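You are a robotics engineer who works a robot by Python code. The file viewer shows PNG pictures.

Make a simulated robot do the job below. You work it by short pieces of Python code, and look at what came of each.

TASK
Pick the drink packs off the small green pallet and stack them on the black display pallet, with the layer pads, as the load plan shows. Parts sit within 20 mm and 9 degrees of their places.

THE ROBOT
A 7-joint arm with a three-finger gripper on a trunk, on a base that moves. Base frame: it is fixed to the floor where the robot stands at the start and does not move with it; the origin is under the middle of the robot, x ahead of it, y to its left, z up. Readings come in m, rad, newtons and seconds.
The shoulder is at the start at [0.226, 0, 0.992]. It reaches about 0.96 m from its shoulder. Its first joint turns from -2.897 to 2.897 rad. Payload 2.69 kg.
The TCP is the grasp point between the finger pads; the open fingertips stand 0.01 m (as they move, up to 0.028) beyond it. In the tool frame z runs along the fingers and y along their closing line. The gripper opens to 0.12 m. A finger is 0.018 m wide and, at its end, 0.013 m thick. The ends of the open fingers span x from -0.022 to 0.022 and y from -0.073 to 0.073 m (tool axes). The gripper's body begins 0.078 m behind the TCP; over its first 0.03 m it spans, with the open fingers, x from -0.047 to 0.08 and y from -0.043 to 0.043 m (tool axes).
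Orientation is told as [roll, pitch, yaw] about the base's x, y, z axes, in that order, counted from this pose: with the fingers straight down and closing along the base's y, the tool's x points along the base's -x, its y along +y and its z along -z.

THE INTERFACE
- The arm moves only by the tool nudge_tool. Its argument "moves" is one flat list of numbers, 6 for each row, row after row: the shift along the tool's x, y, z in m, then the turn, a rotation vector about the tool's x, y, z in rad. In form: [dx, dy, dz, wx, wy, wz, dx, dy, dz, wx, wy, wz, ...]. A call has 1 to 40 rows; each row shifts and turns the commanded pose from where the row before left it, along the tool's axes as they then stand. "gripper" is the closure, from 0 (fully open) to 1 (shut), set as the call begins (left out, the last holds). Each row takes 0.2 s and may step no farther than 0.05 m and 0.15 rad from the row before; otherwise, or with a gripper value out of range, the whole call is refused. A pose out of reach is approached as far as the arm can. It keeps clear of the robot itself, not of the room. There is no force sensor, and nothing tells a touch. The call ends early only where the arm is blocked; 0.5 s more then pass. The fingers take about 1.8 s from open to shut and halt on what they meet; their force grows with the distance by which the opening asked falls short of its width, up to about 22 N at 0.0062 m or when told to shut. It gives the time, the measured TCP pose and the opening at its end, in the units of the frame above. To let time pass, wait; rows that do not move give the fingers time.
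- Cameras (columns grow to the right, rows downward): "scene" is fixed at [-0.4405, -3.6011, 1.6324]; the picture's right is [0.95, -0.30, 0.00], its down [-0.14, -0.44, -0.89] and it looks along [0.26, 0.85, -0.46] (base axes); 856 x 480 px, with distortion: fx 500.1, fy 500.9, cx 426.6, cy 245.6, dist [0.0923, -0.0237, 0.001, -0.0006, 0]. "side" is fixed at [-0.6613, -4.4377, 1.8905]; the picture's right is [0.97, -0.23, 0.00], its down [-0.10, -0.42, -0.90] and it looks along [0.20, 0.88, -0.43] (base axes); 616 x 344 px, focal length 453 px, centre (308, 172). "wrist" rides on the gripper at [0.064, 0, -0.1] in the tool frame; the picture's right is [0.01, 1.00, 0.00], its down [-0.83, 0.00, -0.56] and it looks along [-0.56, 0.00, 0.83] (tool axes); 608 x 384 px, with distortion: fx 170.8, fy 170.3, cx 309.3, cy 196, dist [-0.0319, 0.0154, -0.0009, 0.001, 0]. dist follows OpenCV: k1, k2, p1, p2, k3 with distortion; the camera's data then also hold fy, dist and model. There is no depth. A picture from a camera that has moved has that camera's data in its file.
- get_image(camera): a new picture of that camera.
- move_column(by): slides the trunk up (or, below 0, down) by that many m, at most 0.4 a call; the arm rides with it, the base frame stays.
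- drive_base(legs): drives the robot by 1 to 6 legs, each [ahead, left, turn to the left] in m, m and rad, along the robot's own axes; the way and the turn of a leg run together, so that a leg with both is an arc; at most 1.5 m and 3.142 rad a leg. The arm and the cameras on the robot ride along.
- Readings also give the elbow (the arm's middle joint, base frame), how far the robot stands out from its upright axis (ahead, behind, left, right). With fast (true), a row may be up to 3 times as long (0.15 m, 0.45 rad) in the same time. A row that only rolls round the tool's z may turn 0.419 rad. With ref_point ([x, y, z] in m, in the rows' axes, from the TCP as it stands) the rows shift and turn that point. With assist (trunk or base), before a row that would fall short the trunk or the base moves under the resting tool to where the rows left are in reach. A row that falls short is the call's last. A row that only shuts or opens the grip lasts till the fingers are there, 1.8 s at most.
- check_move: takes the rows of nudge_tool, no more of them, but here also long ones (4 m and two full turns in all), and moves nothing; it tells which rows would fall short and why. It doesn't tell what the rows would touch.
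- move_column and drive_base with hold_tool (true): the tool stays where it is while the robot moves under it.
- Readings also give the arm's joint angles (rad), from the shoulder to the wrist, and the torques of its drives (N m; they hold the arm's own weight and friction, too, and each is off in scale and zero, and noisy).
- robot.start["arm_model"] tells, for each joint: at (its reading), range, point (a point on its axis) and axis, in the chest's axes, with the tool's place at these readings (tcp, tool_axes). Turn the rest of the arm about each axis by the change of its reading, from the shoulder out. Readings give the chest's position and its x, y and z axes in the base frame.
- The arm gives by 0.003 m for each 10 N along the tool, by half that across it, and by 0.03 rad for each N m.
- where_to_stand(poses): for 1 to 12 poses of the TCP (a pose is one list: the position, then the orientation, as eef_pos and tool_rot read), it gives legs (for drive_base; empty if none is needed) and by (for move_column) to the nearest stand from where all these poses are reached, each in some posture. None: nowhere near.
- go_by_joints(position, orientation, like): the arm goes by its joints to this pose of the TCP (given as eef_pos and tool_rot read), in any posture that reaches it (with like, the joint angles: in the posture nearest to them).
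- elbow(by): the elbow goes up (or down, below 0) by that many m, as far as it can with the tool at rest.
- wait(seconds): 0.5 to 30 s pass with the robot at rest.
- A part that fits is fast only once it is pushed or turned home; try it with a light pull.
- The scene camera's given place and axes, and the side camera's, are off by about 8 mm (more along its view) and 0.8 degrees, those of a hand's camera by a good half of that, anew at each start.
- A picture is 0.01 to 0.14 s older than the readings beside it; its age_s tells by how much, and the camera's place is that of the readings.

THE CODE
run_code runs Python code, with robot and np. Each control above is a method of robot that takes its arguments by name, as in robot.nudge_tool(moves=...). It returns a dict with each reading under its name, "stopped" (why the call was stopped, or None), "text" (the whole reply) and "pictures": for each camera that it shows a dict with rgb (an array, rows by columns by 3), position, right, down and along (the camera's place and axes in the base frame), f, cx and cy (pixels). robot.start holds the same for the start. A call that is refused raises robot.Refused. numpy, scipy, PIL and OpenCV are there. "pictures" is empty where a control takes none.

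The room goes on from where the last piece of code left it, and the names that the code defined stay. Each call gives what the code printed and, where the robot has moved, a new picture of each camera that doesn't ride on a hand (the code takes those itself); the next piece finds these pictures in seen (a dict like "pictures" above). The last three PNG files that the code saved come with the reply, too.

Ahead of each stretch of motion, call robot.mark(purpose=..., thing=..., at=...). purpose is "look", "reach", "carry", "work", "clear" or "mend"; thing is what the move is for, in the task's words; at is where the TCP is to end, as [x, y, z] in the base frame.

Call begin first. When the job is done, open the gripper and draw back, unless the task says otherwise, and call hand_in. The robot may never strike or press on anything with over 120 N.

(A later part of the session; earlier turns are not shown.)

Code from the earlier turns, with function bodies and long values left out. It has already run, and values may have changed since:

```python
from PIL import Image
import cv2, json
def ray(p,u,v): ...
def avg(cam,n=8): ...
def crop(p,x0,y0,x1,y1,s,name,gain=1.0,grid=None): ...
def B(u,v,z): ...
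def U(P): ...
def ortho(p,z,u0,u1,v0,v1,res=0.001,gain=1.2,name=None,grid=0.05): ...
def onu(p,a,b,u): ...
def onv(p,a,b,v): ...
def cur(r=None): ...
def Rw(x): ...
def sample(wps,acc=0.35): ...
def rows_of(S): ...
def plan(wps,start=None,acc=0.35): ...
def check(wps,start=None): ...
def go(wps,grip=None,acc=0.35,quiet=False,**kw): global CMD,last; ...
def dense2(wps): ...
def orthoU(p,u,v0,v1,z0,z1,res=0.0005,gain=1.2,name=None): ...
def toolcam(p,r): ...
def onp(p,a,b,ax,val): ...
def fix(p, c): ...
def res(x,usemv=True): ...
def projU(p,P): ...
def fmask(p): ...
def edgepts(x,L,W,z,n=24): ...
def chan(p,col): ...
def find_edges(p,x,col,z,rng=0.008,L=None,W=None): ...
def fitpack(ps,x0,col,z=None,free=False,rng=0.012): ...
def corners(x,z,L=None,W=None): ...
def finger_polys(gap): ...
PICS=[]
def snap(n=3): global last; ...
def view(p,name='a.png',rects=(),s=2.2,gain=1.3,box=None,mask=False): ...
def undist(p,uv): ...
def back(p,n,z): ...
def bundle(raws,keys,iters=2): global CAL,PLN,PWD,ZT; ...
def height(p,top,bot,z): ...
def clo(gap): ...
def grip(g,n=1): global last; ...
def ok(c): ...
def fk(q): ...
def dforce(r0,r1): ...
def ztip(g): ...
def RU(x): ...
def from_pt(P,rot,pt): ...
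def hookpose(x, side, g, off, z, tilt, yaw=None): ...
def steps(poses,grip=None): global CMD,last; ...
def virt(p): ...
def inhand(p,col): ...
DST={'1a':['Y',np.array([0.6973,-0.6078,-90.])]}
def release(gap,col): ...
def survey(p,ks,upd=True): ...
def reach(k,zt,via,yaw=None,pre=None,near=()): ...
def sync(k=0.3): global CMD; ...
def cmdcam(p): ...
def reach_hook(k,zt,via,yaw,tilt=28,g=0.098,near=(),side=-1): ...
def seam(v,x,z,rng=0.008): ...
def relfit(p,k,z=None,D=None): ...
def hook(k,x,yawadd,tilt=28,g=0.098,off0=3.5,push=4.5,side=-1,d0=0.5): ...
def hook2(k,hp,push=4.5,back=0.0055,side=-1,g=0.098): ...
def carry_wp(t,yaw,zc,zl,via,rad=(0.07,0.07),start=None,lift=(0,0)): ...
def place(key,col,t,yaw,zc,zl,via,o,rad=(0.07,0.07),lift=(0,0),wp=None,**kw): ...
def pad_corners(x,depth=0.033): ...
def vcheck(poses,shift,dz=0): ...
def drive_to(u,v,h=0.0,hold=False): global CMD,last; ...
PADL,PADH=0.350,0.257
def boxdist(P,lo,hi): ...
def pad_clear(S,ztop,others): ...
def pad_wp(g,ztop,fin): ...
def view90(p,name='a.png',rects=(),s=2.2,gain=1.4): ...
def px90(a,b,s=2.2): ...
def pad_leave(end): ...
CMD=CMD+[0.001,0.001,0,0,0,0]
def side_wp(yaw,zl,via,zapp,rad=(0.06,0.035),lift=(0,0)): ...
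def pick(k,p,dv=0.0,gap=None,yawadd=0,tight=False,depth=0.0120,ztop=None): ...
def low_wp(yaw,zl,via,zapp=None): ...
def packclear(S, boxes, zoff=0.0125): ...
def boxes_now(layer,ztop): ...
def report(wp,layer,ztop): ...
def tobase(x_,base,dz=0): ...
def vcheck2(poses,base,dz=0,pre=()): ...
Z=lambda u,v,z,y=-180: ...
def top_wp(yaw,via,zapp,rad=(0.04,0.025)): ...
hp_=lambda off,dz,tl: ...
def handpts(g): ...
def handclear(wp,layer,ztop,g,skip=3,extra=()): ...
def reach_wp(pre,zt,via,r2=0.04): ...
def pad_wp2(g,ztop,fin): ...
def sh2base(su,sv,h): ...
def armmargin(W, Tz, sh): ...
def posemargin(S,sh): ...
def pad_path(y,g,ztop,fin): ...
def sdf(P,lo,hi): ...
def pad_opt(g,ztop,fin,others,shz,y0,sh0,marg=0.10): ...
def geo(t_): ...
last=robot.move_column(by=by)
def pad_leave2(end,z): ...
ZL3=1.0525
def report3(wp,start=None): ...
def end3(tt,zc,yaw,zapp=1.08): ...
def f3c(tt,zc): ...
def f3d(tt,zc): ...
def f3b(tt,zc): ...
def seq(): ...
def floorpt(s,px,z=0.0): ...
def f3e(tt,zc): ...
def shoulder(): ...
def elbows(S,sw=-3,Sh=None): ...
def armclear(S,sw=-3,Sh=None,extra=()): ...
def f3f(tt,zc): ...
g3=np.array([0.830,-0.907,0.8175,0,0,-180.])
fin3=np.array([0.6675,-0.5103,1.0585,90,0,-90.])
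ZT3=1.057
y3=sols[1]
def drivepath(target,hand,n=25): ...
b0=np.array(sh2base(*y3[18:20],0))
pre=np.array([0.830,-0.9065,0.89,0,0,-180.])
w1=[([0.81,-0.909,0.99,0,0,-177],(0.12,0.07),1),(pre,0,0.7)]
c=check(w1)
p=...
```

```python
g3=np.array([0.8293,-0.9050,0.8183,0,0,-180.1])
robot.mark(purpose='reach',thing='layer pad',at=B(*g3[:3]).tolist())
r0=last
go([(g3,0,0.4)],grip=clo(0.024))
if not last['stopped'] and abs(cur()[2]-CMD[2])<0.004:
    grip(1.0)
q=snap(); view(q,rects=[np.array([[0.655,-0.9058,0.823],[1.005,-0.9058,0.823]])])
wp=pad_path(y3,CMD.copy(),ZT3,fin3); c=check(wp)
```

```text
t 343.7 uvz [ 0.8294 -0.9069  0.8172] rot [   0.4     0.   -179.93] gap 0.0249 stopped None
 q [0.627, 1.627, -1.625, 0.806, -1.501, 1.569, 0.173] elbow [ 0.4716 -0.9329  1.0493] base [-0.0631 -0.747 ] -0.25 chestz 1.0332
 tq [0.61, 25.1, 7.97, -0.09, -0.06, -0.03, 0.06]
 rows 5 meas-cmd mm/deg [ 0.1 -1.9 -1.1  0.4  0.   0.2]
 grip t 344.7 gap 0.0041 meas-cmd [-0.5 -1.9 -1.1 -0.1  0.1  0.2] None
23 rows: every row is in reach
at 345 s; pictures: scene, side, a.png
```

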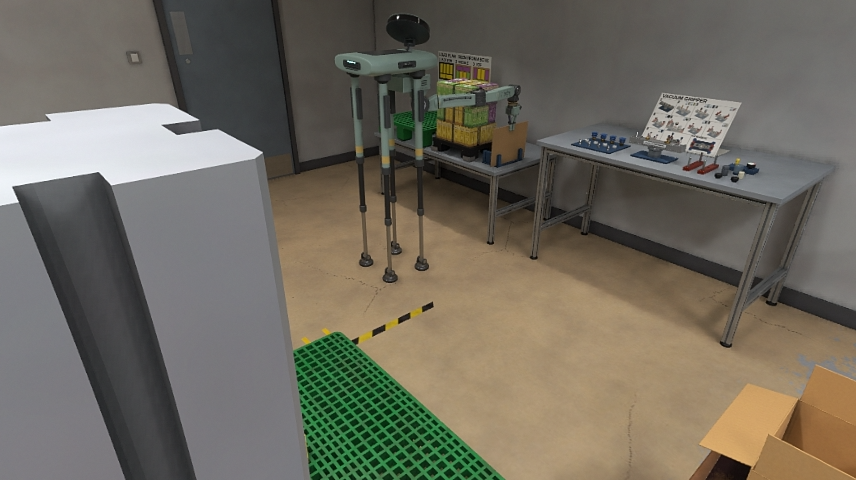

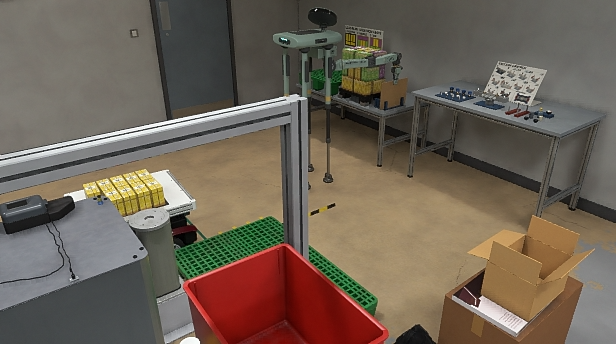

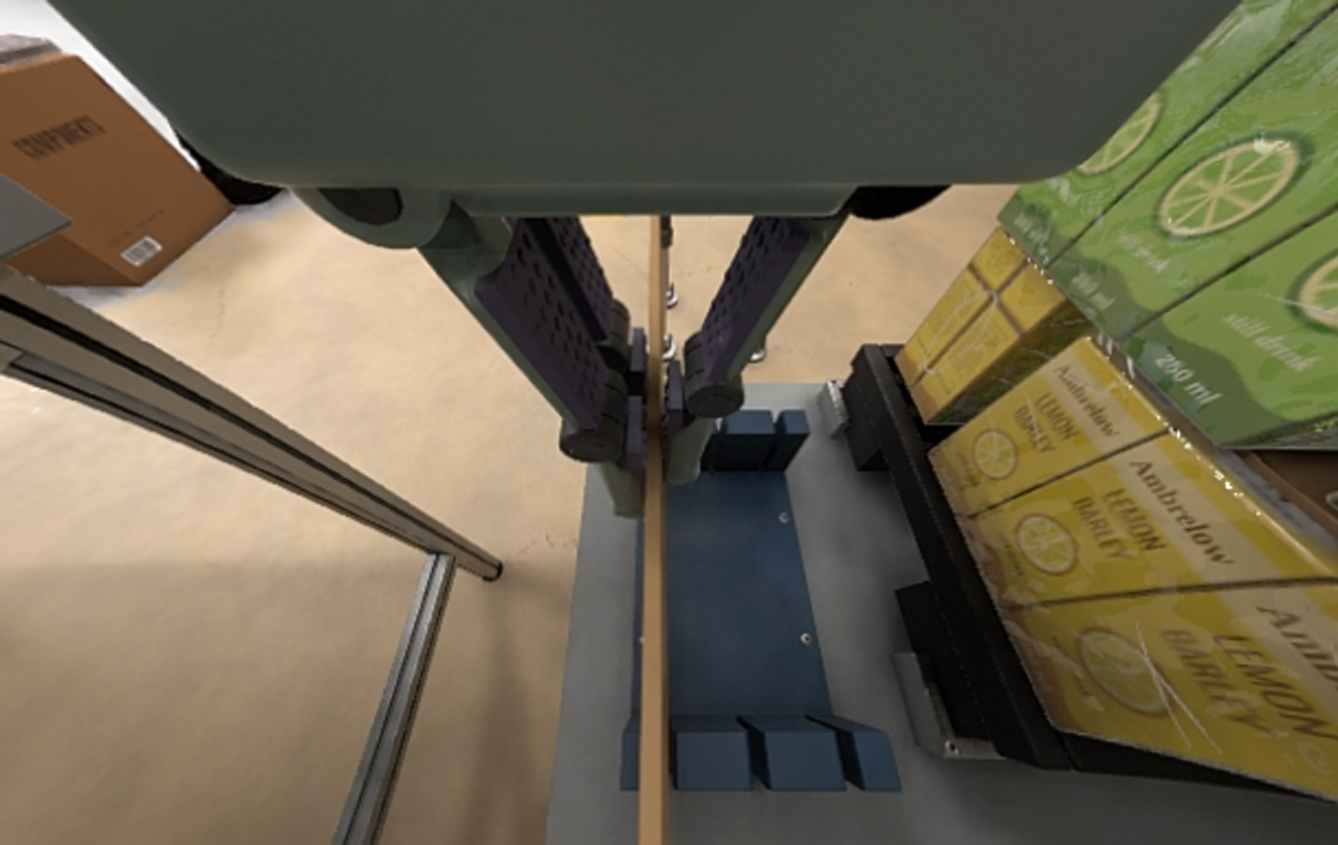

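```python
S=plan(wp,acc=0.25)
C4=np.array([[a_*PADL/2,0,b_] for a_ in(-1,1) for b_ in(-0.005,PADH-0.005)])
for s_ in S[::2]:
    P=s_[:3]+C4@RU(s_).T; i=P[:,1].argmin(); print(s_.round(3),'min v corner',P[i].round(3),'max u',P[:,0].max().round(3),'min z',P[:,2].min().round(3))
# corner of the neighbouring table from two wrist pictures
def rayU(p,X,Y,s=2.2): return U(p['position']),U(ray(p,(1337-X+0.5)/s-0.5,(844-Y+0.5)/s-0.5))
rs=[rayU(PICS[-3],416,485),rayU(PICS[-2],183,291)]
A_=sum(np.eye(3)-np.outer(d,d)/d.dot(d) for o_,d in rs); b_=sum((np.eye(3)-np.outer(d,d)/d.dot(d))@o_ for o_,d in rs); print('table corner',np.linalg.solve(A_,b_))
print(pad_clear(S,ZT3,[]).T.round(3))
```

```text
[   0.829   -0.905    0.818    0.       0.    -180.1  ] min v corner [ 1.004 -0.905  0.823] max u 1.004 min z 0.566
[   0.829   -0.905    0.842    0.       0.    -180.1  ] min v corner [ 1.004 -0.905  0.847] max u 1.004 min z 0.59
[   0.829   -0.905    0.905    0.139    0.098 -179.961] min v corner [ 0.654 -0.905  0.652] max u 1.004 min z 0.652
[   0.809   -0.886    0.966    8.454    5.924 -171.648] min v corner [ 0.668 -0.944  0.7  ] max u 1.012 min z 0.7
[   0.786   -0.863    1.019   18.715   12.138 -161.495] min v corner [ 0.697 -0.978  0.749] max u 1.022 min z 0.749
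[   0.767   -0.838    1.064   30.471   15.797 -150.24 ] min v corner [ 0.735 -1.003  0.807] max u 1.028 min z 0.807
[   0.75    -0.811    1.102   43.001   17.632 -138.462] min v corner [ 0.781 -1.013  0.873] max u 1.031 min z 0.873
[   0.733   -0.774    1.133   55.662   17.692 -126.322] min v corner [ 0.827 -0.997  0.944] max u 1.025 min z 0.944
[   0.715   -0.721    1.147   67.528   14.536 -114.408] min v corner [ 0.867 -0.949  1.01 ] max u 1.007 min z 1.01
[   0.698   -0.658    1.151   78.317    9.701 -103.227] min v corner [ 0.901 -0.874  1.071] max u 0.98 min z 1.071
[  0.68   -0.577   1.136  85.816   4.247 -94.931] min v corner [ 0.916 -0.771  1.104] max u 0.946 min z 1.104
[  0.668  -0.515   1.11   89.733   0.271 -90.314] min v corner [ 0.919 -0.691  1.108] max u 0.921 min z 1.108
[  0.668  -0.51    1.087  90.      0.    -90.   ] min v corner [ 0.662 -0.685  1.087] max u 0.92 min z 1.087
table corner [ 0.6759 -1.2384  0.8172]
[[0.205 0.205 0.205 0.205 0.205 0.189 0.167 0.14  0.11  0.087 0.071 0.059 0.049 0.045 0.042 0.04  0.038 0.04  0.046 0.053 0.053 0.055 0.051 0.036
  0.03 ]]
at 345 s; pictures: none, as the robot has not moved
```

```python
robot.mark(purpose='carry',thing='layer pad',at=B(*fin3[:3]).tolist())
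go(wp,acc=0.25); p=snap()
def face(k_):
    C=corners(DST[k_][1],0); u=C[:,0].min(); v0,v1=C[:,1].min(),C[:,1].max()
    return np.array([[u,v0,1.0535],[u,v1,1.0535],[u,v1,0.926],[u,v0,0.926]])
view90(p,rects=[face('3a'),face('3b')])
A=avg('scene'); crop(A,400,20,560,150,8,'b.png',1.3);
```

```text
t 350.0 uvz [ 0.6655 -0.5121  1.0856] rot [ 90.01  -0.17 -89.86] gap 0.0041 stopped None
 q [0.445, 2.012, -1.609, 2.281, -2.758, 1.759, 0.312] elbow [ 0.4655 -0.8586  1.1864] base [-0.0631 -0.7469] -0.25 chestz 1.0334
 tq [1.02, 13.47, 10.07, -2.01, -1.38, 0.29, 0.03]
 rows 24 meas-cmd mm/deg [-2.  -1.8 -1.4  0.  -0.2  0.1]
at 350 s; pictures: scene, side, a.png, b.png
```

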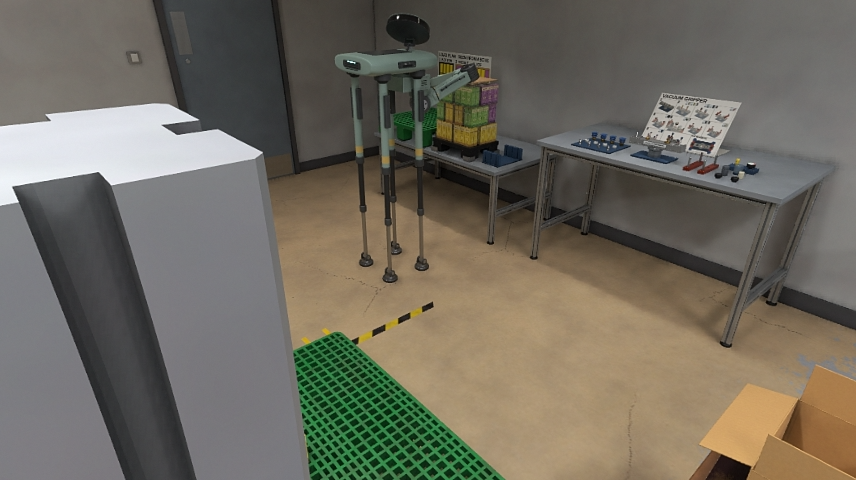

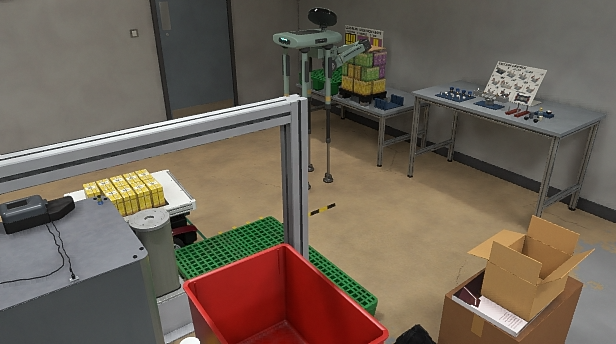

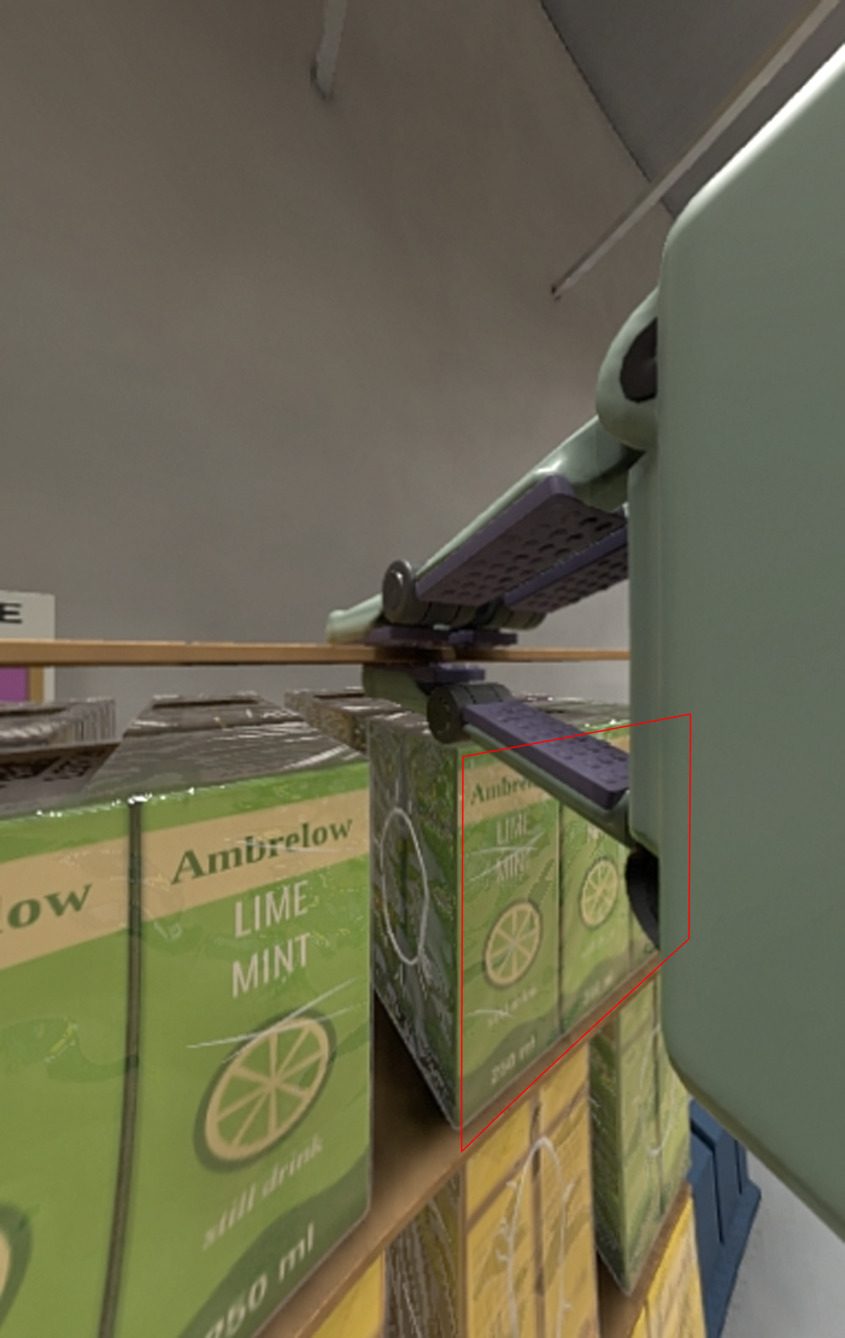

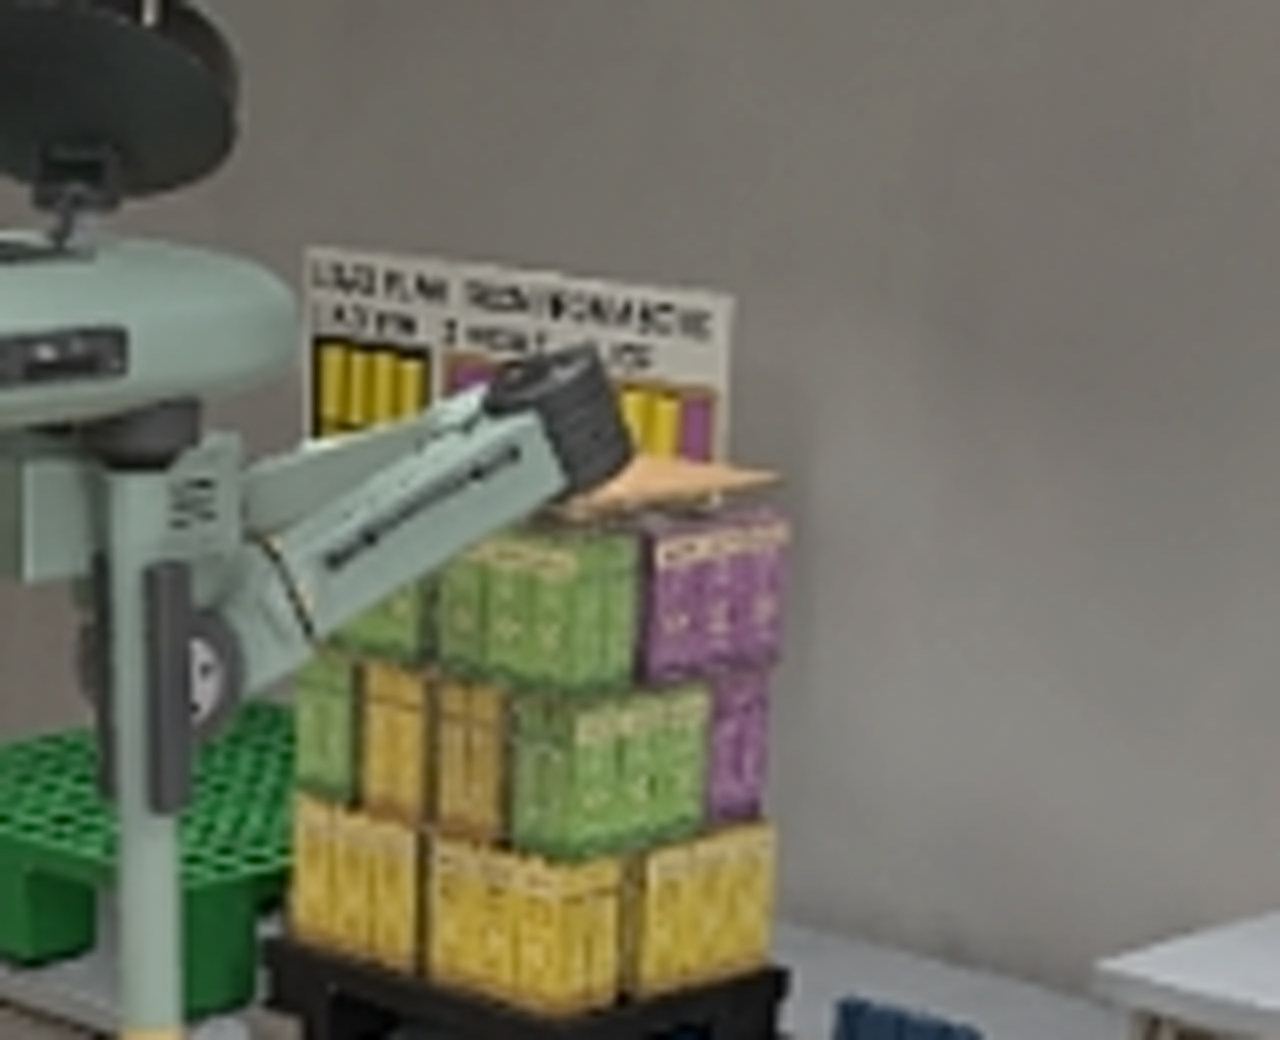

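```python
for nm,(a_,b_) in {'3b top':(370,761),'3b mid':(370,1000),'3b bot':(371,1208),'3a top':(459,757),'3a bot':(457,1127),'3a far top':(369,716),'3b seam top':(136,800),'3a seam1 top':(560,737),'3a seam1 bot':(559,1040)}.items():
    print(nm,[onu(p,*px90(a_,b_),u).round(4) for u in ((0.7365,0.741) if 'far' in nm else (0.6605,0.6625,0.666))])
print(cur(),CMD)
view(p,'a.png',s=6,box=(215,130,330,260),gain=1.7); im=np.array(Image.open('a.png')); Image.fromarray(np.ascontiguousarray(np.rot90(im,-1))).save('a.png')
```

```text
3b top [array([ 0.6605, -0.492 ,  1.0573]), array([ 0.6625, -0.4929,  1.0567]), array([ 0.666 , -0.4944,  1.0557])]
3b mid [array([ 0.6605, -0.492 ,  0.9919]), array([ 0.6625, -0.4928,  0.9899]), array([ 0.666 , -0.4944,  0.9864])]
3b bot [array([ 0.6605, -0.4928,  0.9376]), array([ 0.6625, -0.4937,  0.9345]), array([ 0.666 , -0.4953,  0.9289])]
3a top [array([ 0.6605, -0.5221,  1.0541]), array([ 0.6625, -0.5236,  1.0534]), array([ 0.666 , -0.5262,  1.0522])]
3a bot [array([ 0.6605, -0.5218,  0.9374]), array([ 0.6625, -0.5233,  0.9342]), array([ 0.666 , -0.526 ,  0.9287])]
3a far top [array([ 0.7365, -0.525 ,  1.0566]), array([ 0.741 , -0.5269,  1.0558])]
3b seam top [array([ 0.6605, -0.4419,  1.0569]), array([ 0.6625, -0.4417,  1.0563]), array([ 0.666 , -0.4414,  1.0552])]
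3a seam1 top [array([ 0.6605, -0.571 ,  1.0546]), array([ 0.6625, -0.5735,  1.0539]), array([ 0.666 , -0.5781,  1.0528])]
3a seam1 bot [array([ 0.6605, -0.5717,  0.9359]), array([ 0.6625, -0.5743,  0.9327]), array([ 0.666 , -0.5788,  0.9271])]
[  0.6655  -0.5121   1.0856  90.0117  -0.1719 -89.8642] [  0.6675  -0.5103   1.087   90.       0.     -90.    ]
at 350 s; pictures: a.png
```

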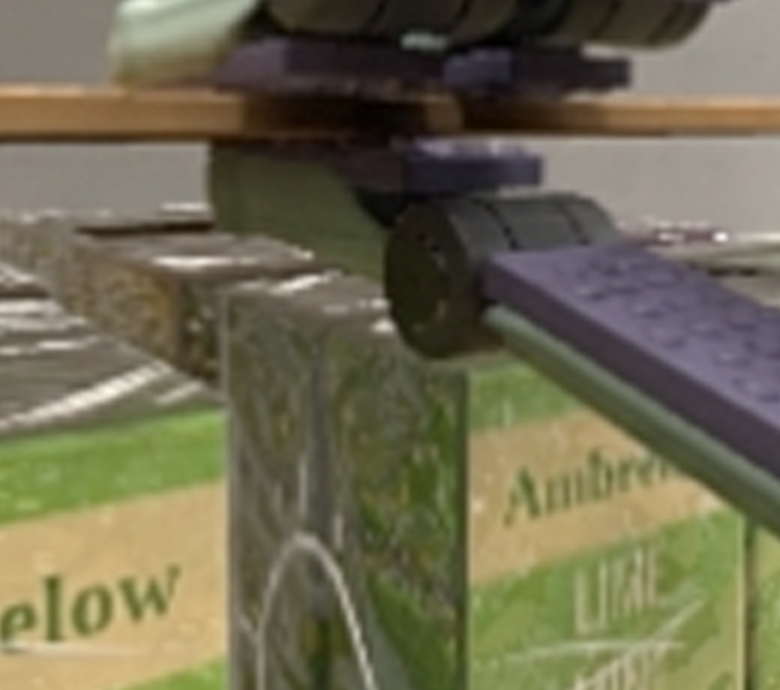

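```python
r0=last
go([([0.670,-0.5092,1.075,90,0,-90.05],0.003,0.35),([0.670,-0.5092,1.0590,90,0,-90.05],0,0.15)]); print(dforce(r0,last))
p=snap(); view90(p)
s_=CMD.copy()
for end in ([0.56,-0.56,1.13,45,10,-130],[0.56,-0.60,1.12,60,0,-110],[0.56,-0.56,1.09,90,0,-110],[0.54,-0.58,1.09,90,0,-115],[0.52,-0.58,1.09,90,0,-125]):
    w=[(s_+[-0.05,0,-0.003,0,0,0],0.012,0.4),(end,0,0.9)]
    print(end); check(w); handclear(w,'3',1.062,0.026,skip=4)
```

```text
t 351.0 uvz [ 0.6694 -0.5085  1.0592] rot [ 90.36  -0.06 -89.92] gap 0.0041 stopped None
 q [0.412, 1.979, -1.689, 2.278, -2.824, 1.78, 0.353] elbow [ 0.4756 -0.8528  1.1731] base [-0.0631 -0.7469] -0.25 chestz 1.0335
 tq [-0.09, 12.02, 7.79, -0.95, -0.51, 0.04, 0.09]
 rows 4 meas-cmd mm/deg [-0.6  0.7  0.2  0.4 -0.1  0.1]
[-0.2266 -1.9784  5.313 ]
[0.56, -0.56, 1.13, 45, 10, -130]
13 rows: would fall short: row 9, 10, 11 (row 9: joint 2, 6 at its end (1 is at the shoulder); short by 0.011 m and 0.105 rad; another posture of the arm reaches the last pose; with assist the robot looks for a place from which the rows are in reach)
 hand clearance {'3a': 18, '3b': 19}
[0.56, -0.6, 1.12, 60, 0, -110]
10 rows: every row is in reach
 hand clearance {'3a': 20, '3b': 23}
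[0.56, -0.56, 1.09, 90, 0, -110]
8 rows: would fall short: row 5, 6, 7, 8 (row 5: joint 2, 6 at its end (1 is at the shoulder); short by 0.01 m and 0.035 rad; another posture of the arm reaches the last pose; with assist the robot looks for a place from which the rows are in reach)
 hand clearance {'3a': 22, '3b': 25}
[0.54, -0.58, 1.09, 90, 0, -115]
8 rows: would fall short: row 5, 6, 7, 8 (row 5: joint 2, 6 at its end (1 is at the shoulder); short by 0.025 m and 0.105 rad; another posture of the arm reaches the last pose; with assist the robot looks for a place from which the rows are in reach)
 hand clearance {'3a': 29, '3b': 33}
[0.52, -0.58, 1.09, 90, 0, -125]
10 rows: would fall short: row 5, 6, 7, 8, 9 (row 5: joint 2, 6 at its end (1 is at the shoulder); short by 0.014 m and 0.07 rad; another posture of the arm reaches the last pose; with assist the robot looks for a place from which the rows are in reach)
 hand clearance {'3a': 24, '3b': 25}
at 351 s; pictures: scene, side, a.png
```

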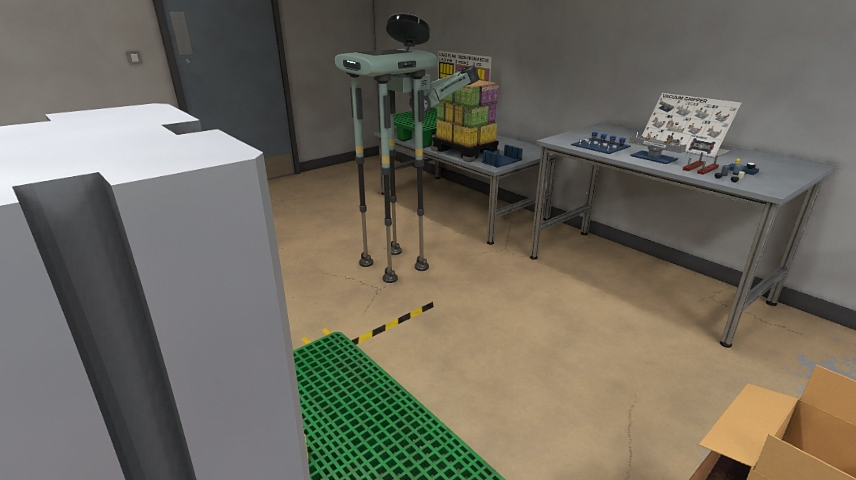

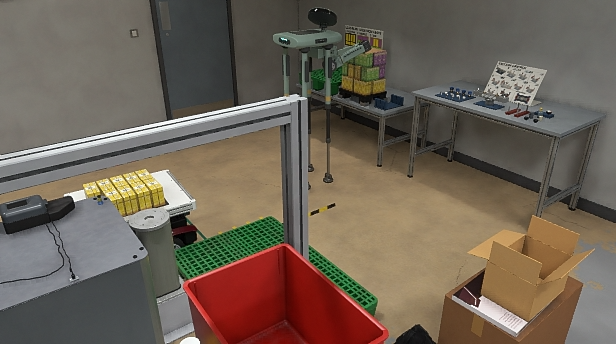

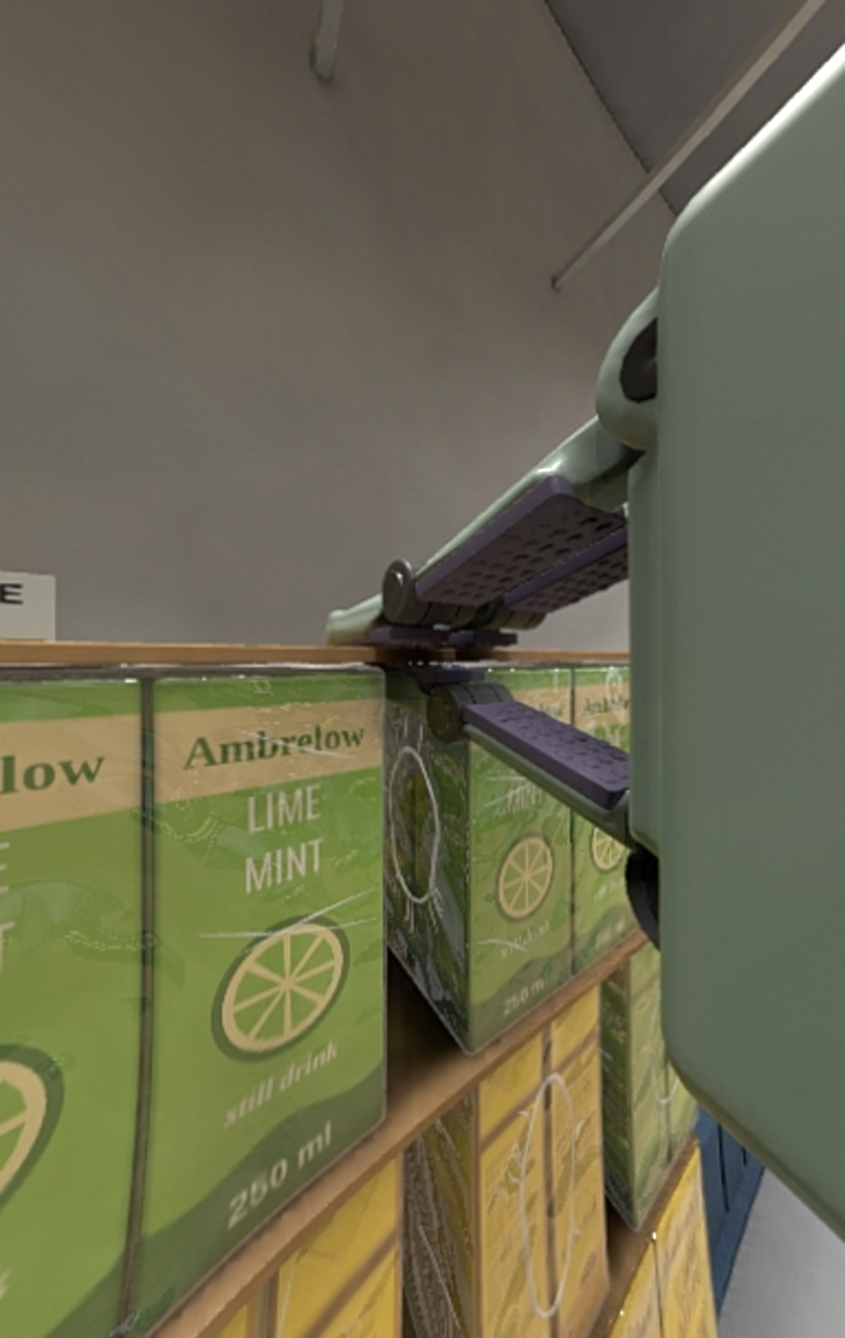

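```python
s1=s_+[-0.05,0,-0.001,0,0,0]
for end in ([0.53,-0.58,1.11,55,0,-90],[0.53,-0.56,1.11,50,0,-80],[0.54,-0.54,1.12,50,0,-70],[0.53,-0.60,1.12,55,0,-100],[0.52,-0.56,1.06,55,0,-90],[0.53,-0.52,1.10,55,0,-75]):
    w=[(s1,0,0.4),(end,0,0.9)]
    print(end); check(w); S=plan([(end,0,0.9)],s1); L=handpts(0.026); L2=handpts(0.12)
    print([int(1000*min(boxdist(s[:3]+LL@RU(s).T,[0.66,-0.70,0.6],[0.925,-0.328,1.062]).min() for LL in (L,L2))) for s in S])
```

```text
[0.53, -0.58, 1.11, 55, 0, -90]
10 rows: every row is in reach
[11, 14, 24, 41, 59, 77, 93, 102, 105]
[0.53, -0.56, 1.11, 50, 0, -80]
11 rows: every row is in reach
[11, 14, 22, 35, 50, 64, 79, 91, 98, 100]
[0.54, -0.54, 1.12, 50, 0, -70]
11 rows: every row is in reach
[11, 13, 21, 34, 47, 60, 74, 86, 94, 96]
[0.53, -0.6, 1.12, 55, 0, -100]
10 rows: every row is in reach
[11, 14, 24, 41, 60, 78, 95, 105, 108]
[0.52, -0.56, 1.06, 55, 0, -90]
10 rows: every row is in reach
[11, 14, 24, 40, 56, 72, 88, 98, 101]
[0.53, -0.52, 1.1, 55, 0, -75]
11 rows: every row is in reach
[11, 14, 24, 39, 55, 71, 85, 94, 97]
at 351 s; pictures: scene, side
```

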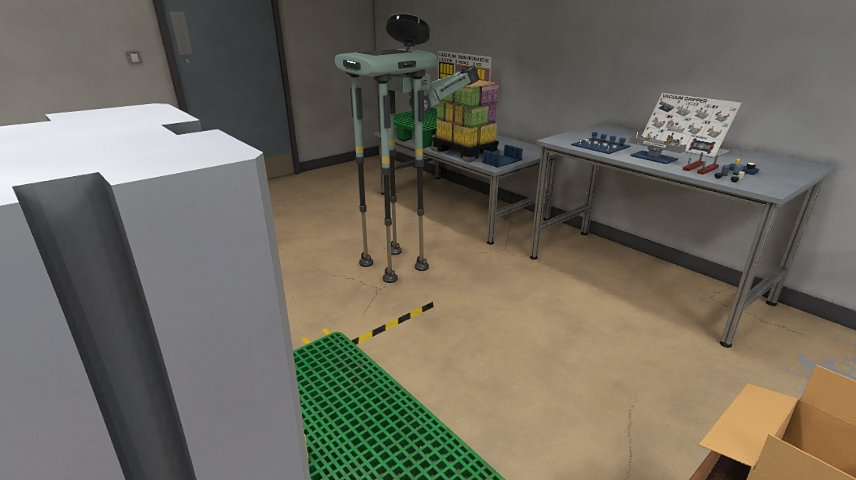

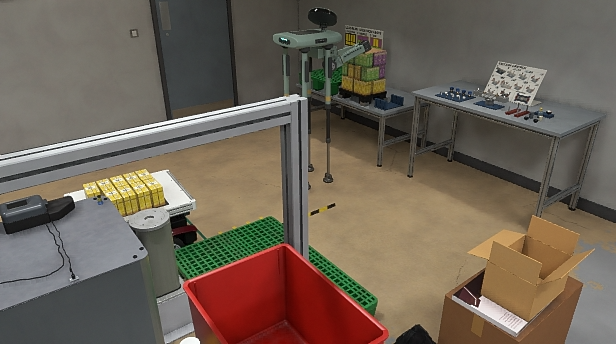

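```python
end=None
for e_ in ([0.495,-0.53,1.12,42,0,-70],[0.50,-0.56,1.11,45,0,-80],[0.53,-0.58,1.11,55,0,-90]):
    if ok(check([(s1,0,0.4),(e_,0,0.9)])): end=e_; break
robot.mark(purpose='clear',thing='layer pad',at=B(*end[:3]).tolist())
grip(clo(0.026))
go([(s1,0,0.4)])
go([(end,0,0.9)],grip=0.0)
p=snap()
PAD=np.array([[0.6615,-0.6865,1.061],[0.6615,-0.3365,1.061],[0.9185,-0.3365,1.061],[0.9185,-0.6865,1.061]])
view90(p,rects=[PAD])
A=avg('scene'); crop(A,400,20,560,175,7,'b.png',1.3); A2=avg('side'); crop(A2,300,10,420,120,9,'c.png',1.3);
```

```text
12 rows: every row is in reach
 grip t 351.8 gap 0.0267 meas-cmd [-0.5 -0.5 -2.  -0.2 -0.1  0.1] None
t 353.2 uvz [ 0.6201 -0.5098  1.0572] rot [ 89.84  -0.11 -89.92] gap 0.0267 stopped None
 q [0.379, 1.981, -1.655, 2.391, -2.77, 1.922, 0.375] elbow [ 0.4777 -0.84    1.1733] base [-0.0631 -0.7469] -0.25 chestz 1.0334
 tq [0.32, 12.64, 8.92, -1.64, -1.24, 0.42, 0.06]
 rows 4 meas-cmd mm/deg [ 0.1 -0.6 -0.8 -0.2 -0.1  0.1]
t 355.5 uvz [ 0.4957 -0.5311  1.1184] rot [ 42.28  -0.06 -69.87] gap 0.1197 stopped None
 q [0.586, 1.909, -0.826, 2.297, -1.557, 1.778, -0.162] elbow [ 0.4491 -0.9121  1.1748] base [-0.0631 -0.747 ] -0.25 chestz 1.0336
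 tq [0.62, 11.08, 7.65, -3.46, -0.97, -0.14, 0.05]
 rows 10 meas-cmd mm/deg [ 0.7 -1.1 -1.6  0.3 -0.1  0.1]
at 355 s; pictures: scene, side, a.png, b.png, c.png
```

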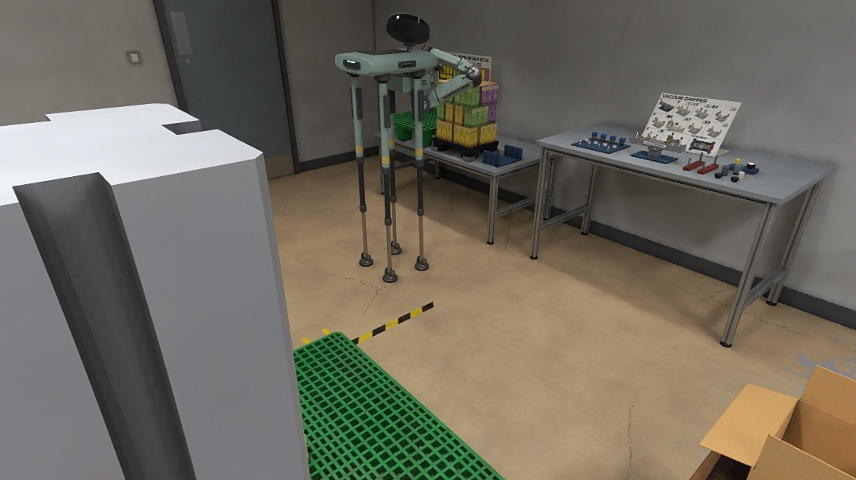

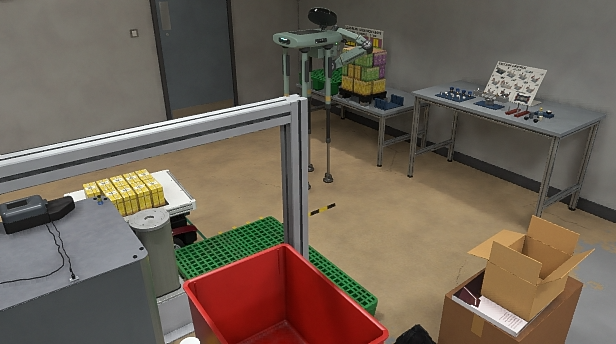

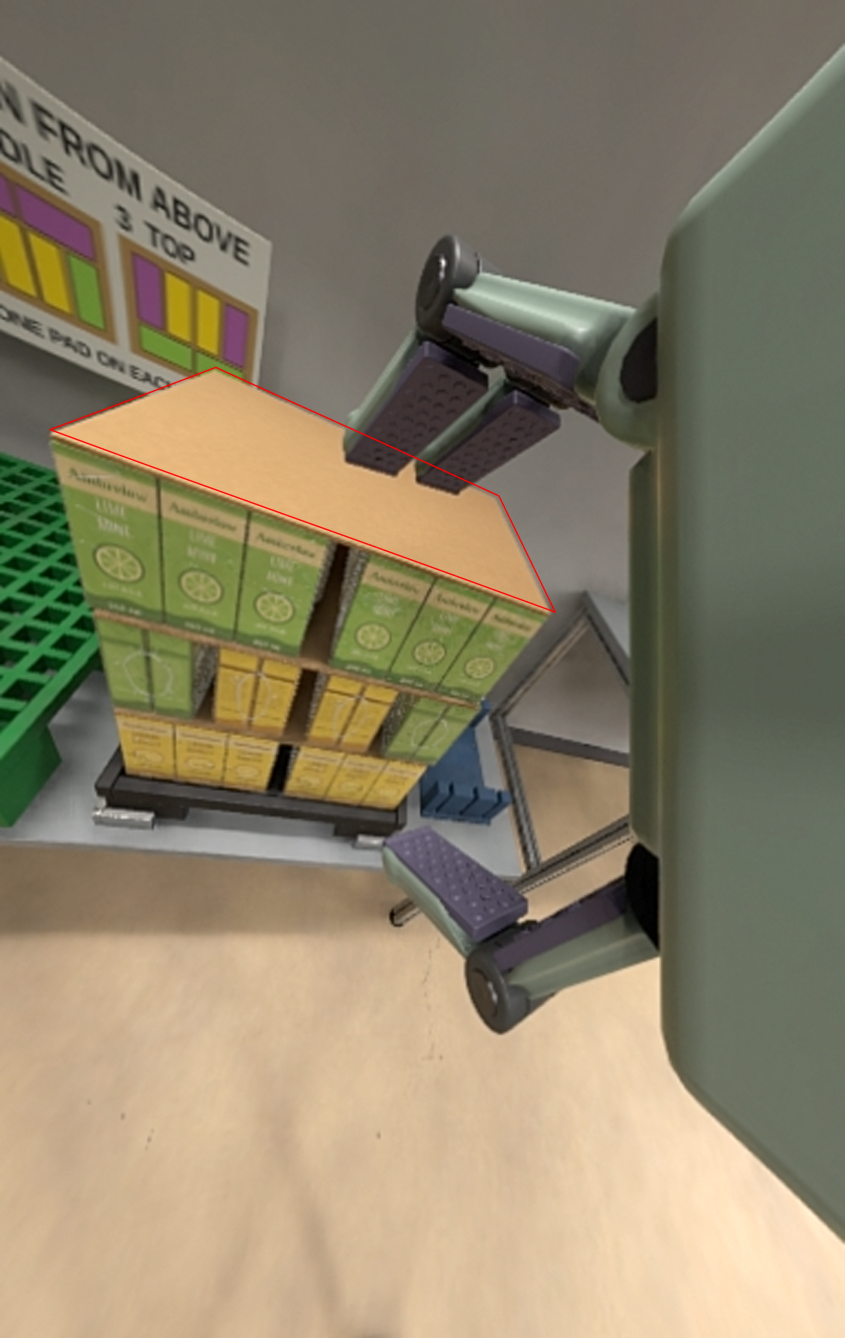

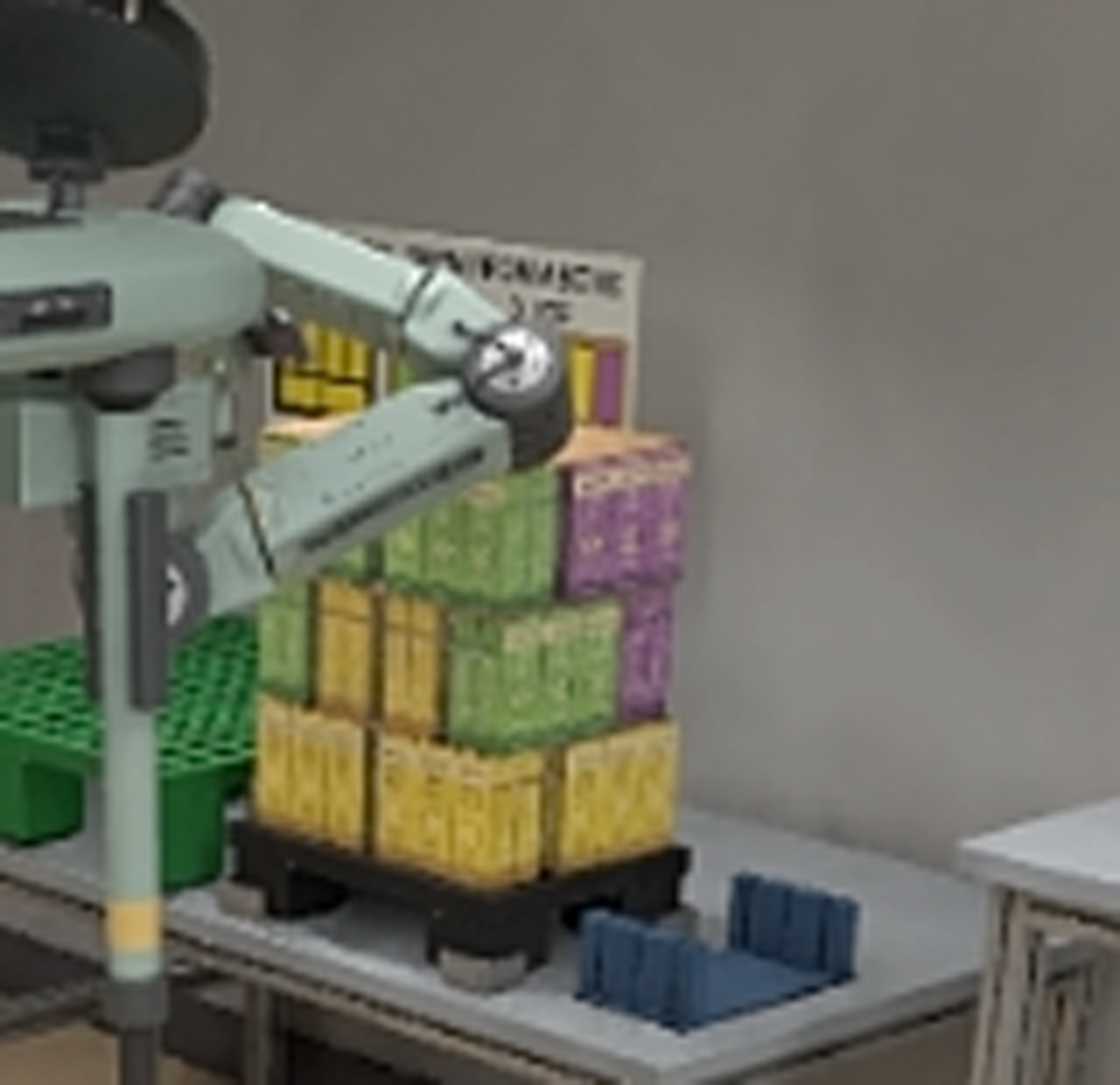

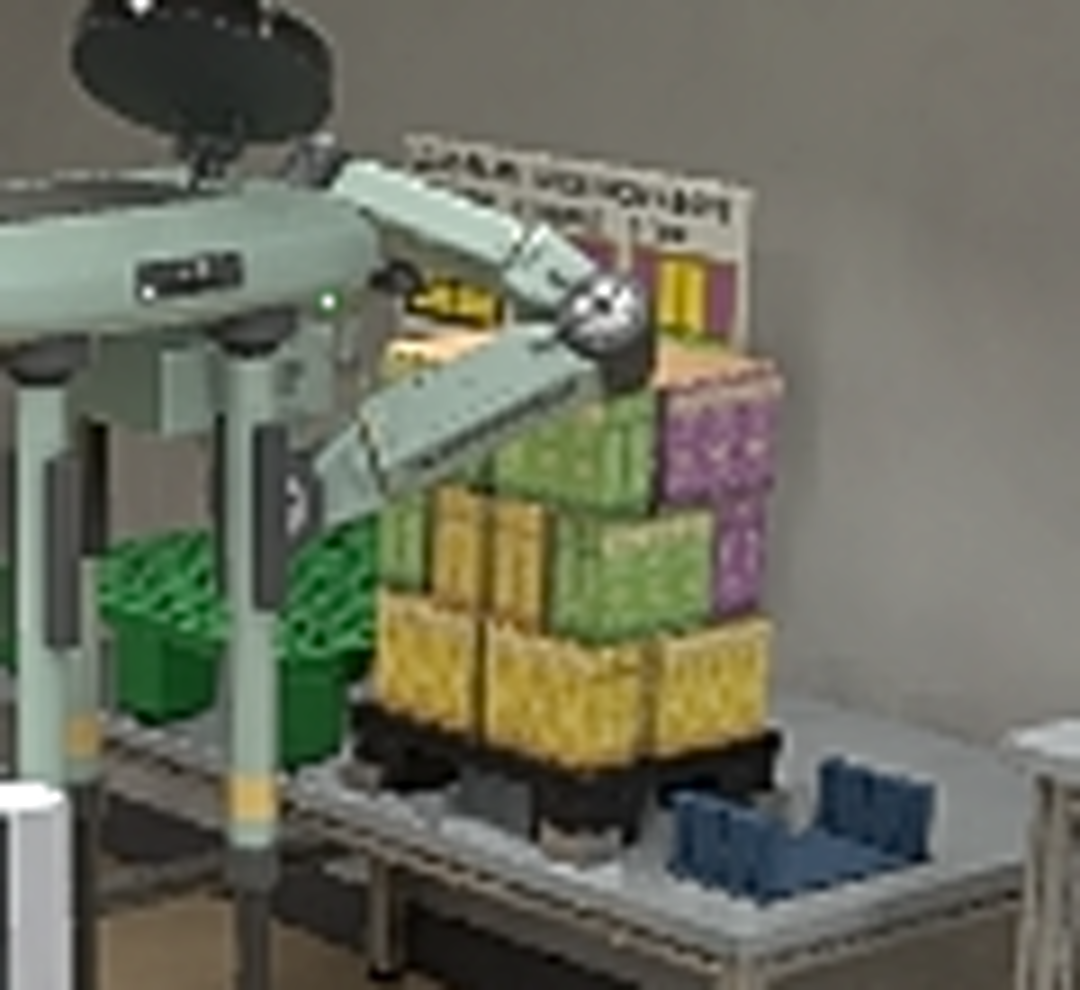

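```python
p=snap(6)
def onz(p,a,b,z):
    r_=U(ray(p,a,b));o=U(p['position']);return o+r_*(z-o[2])/r_[2]
C=np.array([onz(p,*px90(a_,b_),1.061) for a_,b_ in [(51,431),(216,369),(496,497),(552,611)]]); print(C.round(4),'centre',C.mean(0).round(4))
res=0.0005; vs=np.arange(-0.28,-0.745,-res); zs=np.arange(1.09,0.57,-res); VV,ZZ=np.meshgrid(vs,zs)
uv=projU(p,np.stack([np.full(VV.size,0.663),VV.ravel(),ZZ.ravel()],1))
im=cv2.remap(p['rgb'],uv[:,0].reshape(VV.shape).astype(np.float32),uv[:,1].reshape(VV.shape).astype(np.float32),cv2.INTER_CUBIC)
im=(255*np.clip(im/255*1.4,0,1)**0.85).astype(np.uint8)
for z_,offs in [(0.725,(-0.088,0.088)),(0.86,(-0.1335,-0.0445,0.0445,0.1335)),(0.99,(-0.088,0.088))]:
    for o_ in offs:
        X=int((-0.28-(-0.5115+o_))/res); Y=int((1.09-z_)/res); cv2.drawMarker(im,(X,Y),(255,0,0),cv2.MARKER_CROSS,24,2)
        w_=int((0.083 if len(offs)==2 else 0.038)/res)
        for sg in(-1,1): cv2.line(im,(X+sg*w_,Y-30),(X+sg*w_,Y+30),(255,0,0),1)
Image.fromarray(im).save('a.png')
for k_,(c_,x_) in DST.items():
    L_=k_[0]; cross=abs(abs(x_[2])-90)<20; sg=1 if L_=='2' else -1
    un=0.790+(sg*0.089 if cross else -sg*0.0425); vn=min((-0.5115+o_ for o_ in((-0.088,0.088) if cross else(-0.1335,-0.0445,0.0445,0.1335))),key=lambda v:abs(v-x_[1]))
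    print(k_,c_,'off mm',round(1000*np.hypot(x_[0]-un,x_[1]-vn),1),'turn',round((x_[2]+45)%90-45,1))
```

```text
[[ 0.6599 -0.338   1.061 ]
 [ 0.9121 -0.3393  1.061 ]
 [ 0.9063 -0.6801  1.061 ]
 [ 0.6609 -0.6834  1.061 ]] centre [ 0.7848 -0.5102  1.061 ]
1a Y off mm 9.1 turn 0.0
1b Y off mm 5.5 turn 0.0
1c Y off mm 13.6 turn 0.3
1d Y off mm 8.3 turn 0.3
1e Y off mm 5.7 turn -0.1
1f Y off mm 10.8 turn 0.1
2a P off mm 4.4 turn -0.0
2b P off mm 2.1 turn -0.1
2c G off mm 14.8 turn 0.2
2d Y off mm 8.6 turn -0.1
2e Y off mm 4.9 turn 0.0
2f G off mm 9.4 turn 0.1
3a G off mm 7.3 turn 0.0
3c P off mm 10.0 turn -0.4
3d Y off mm 4.4 turn 0.2
3b G off mm 9.2 turn 0.3
3e Y off mm 4.8 turn 0.1
3f P off mm 10.8 turn 0.7
at 355 s; pictures: a.png
```

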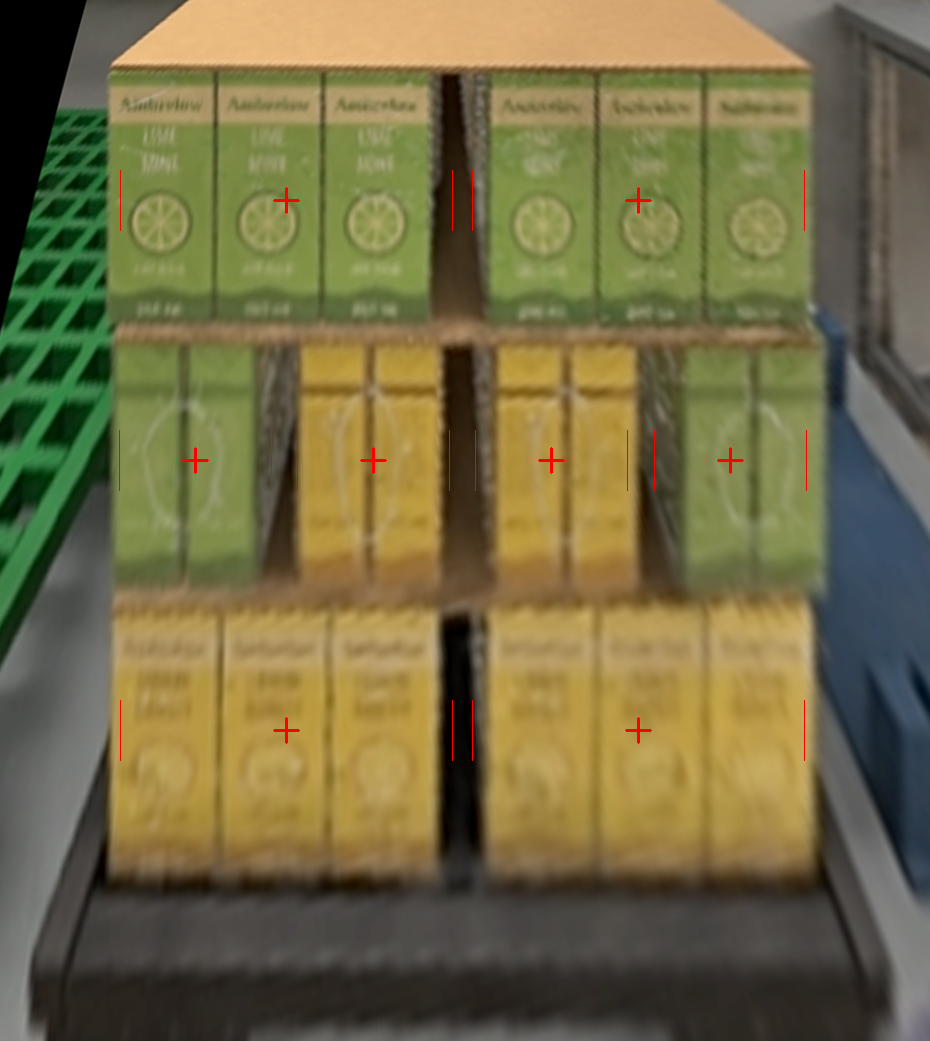

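Request:
hand_in()

```text
Handed in.
```

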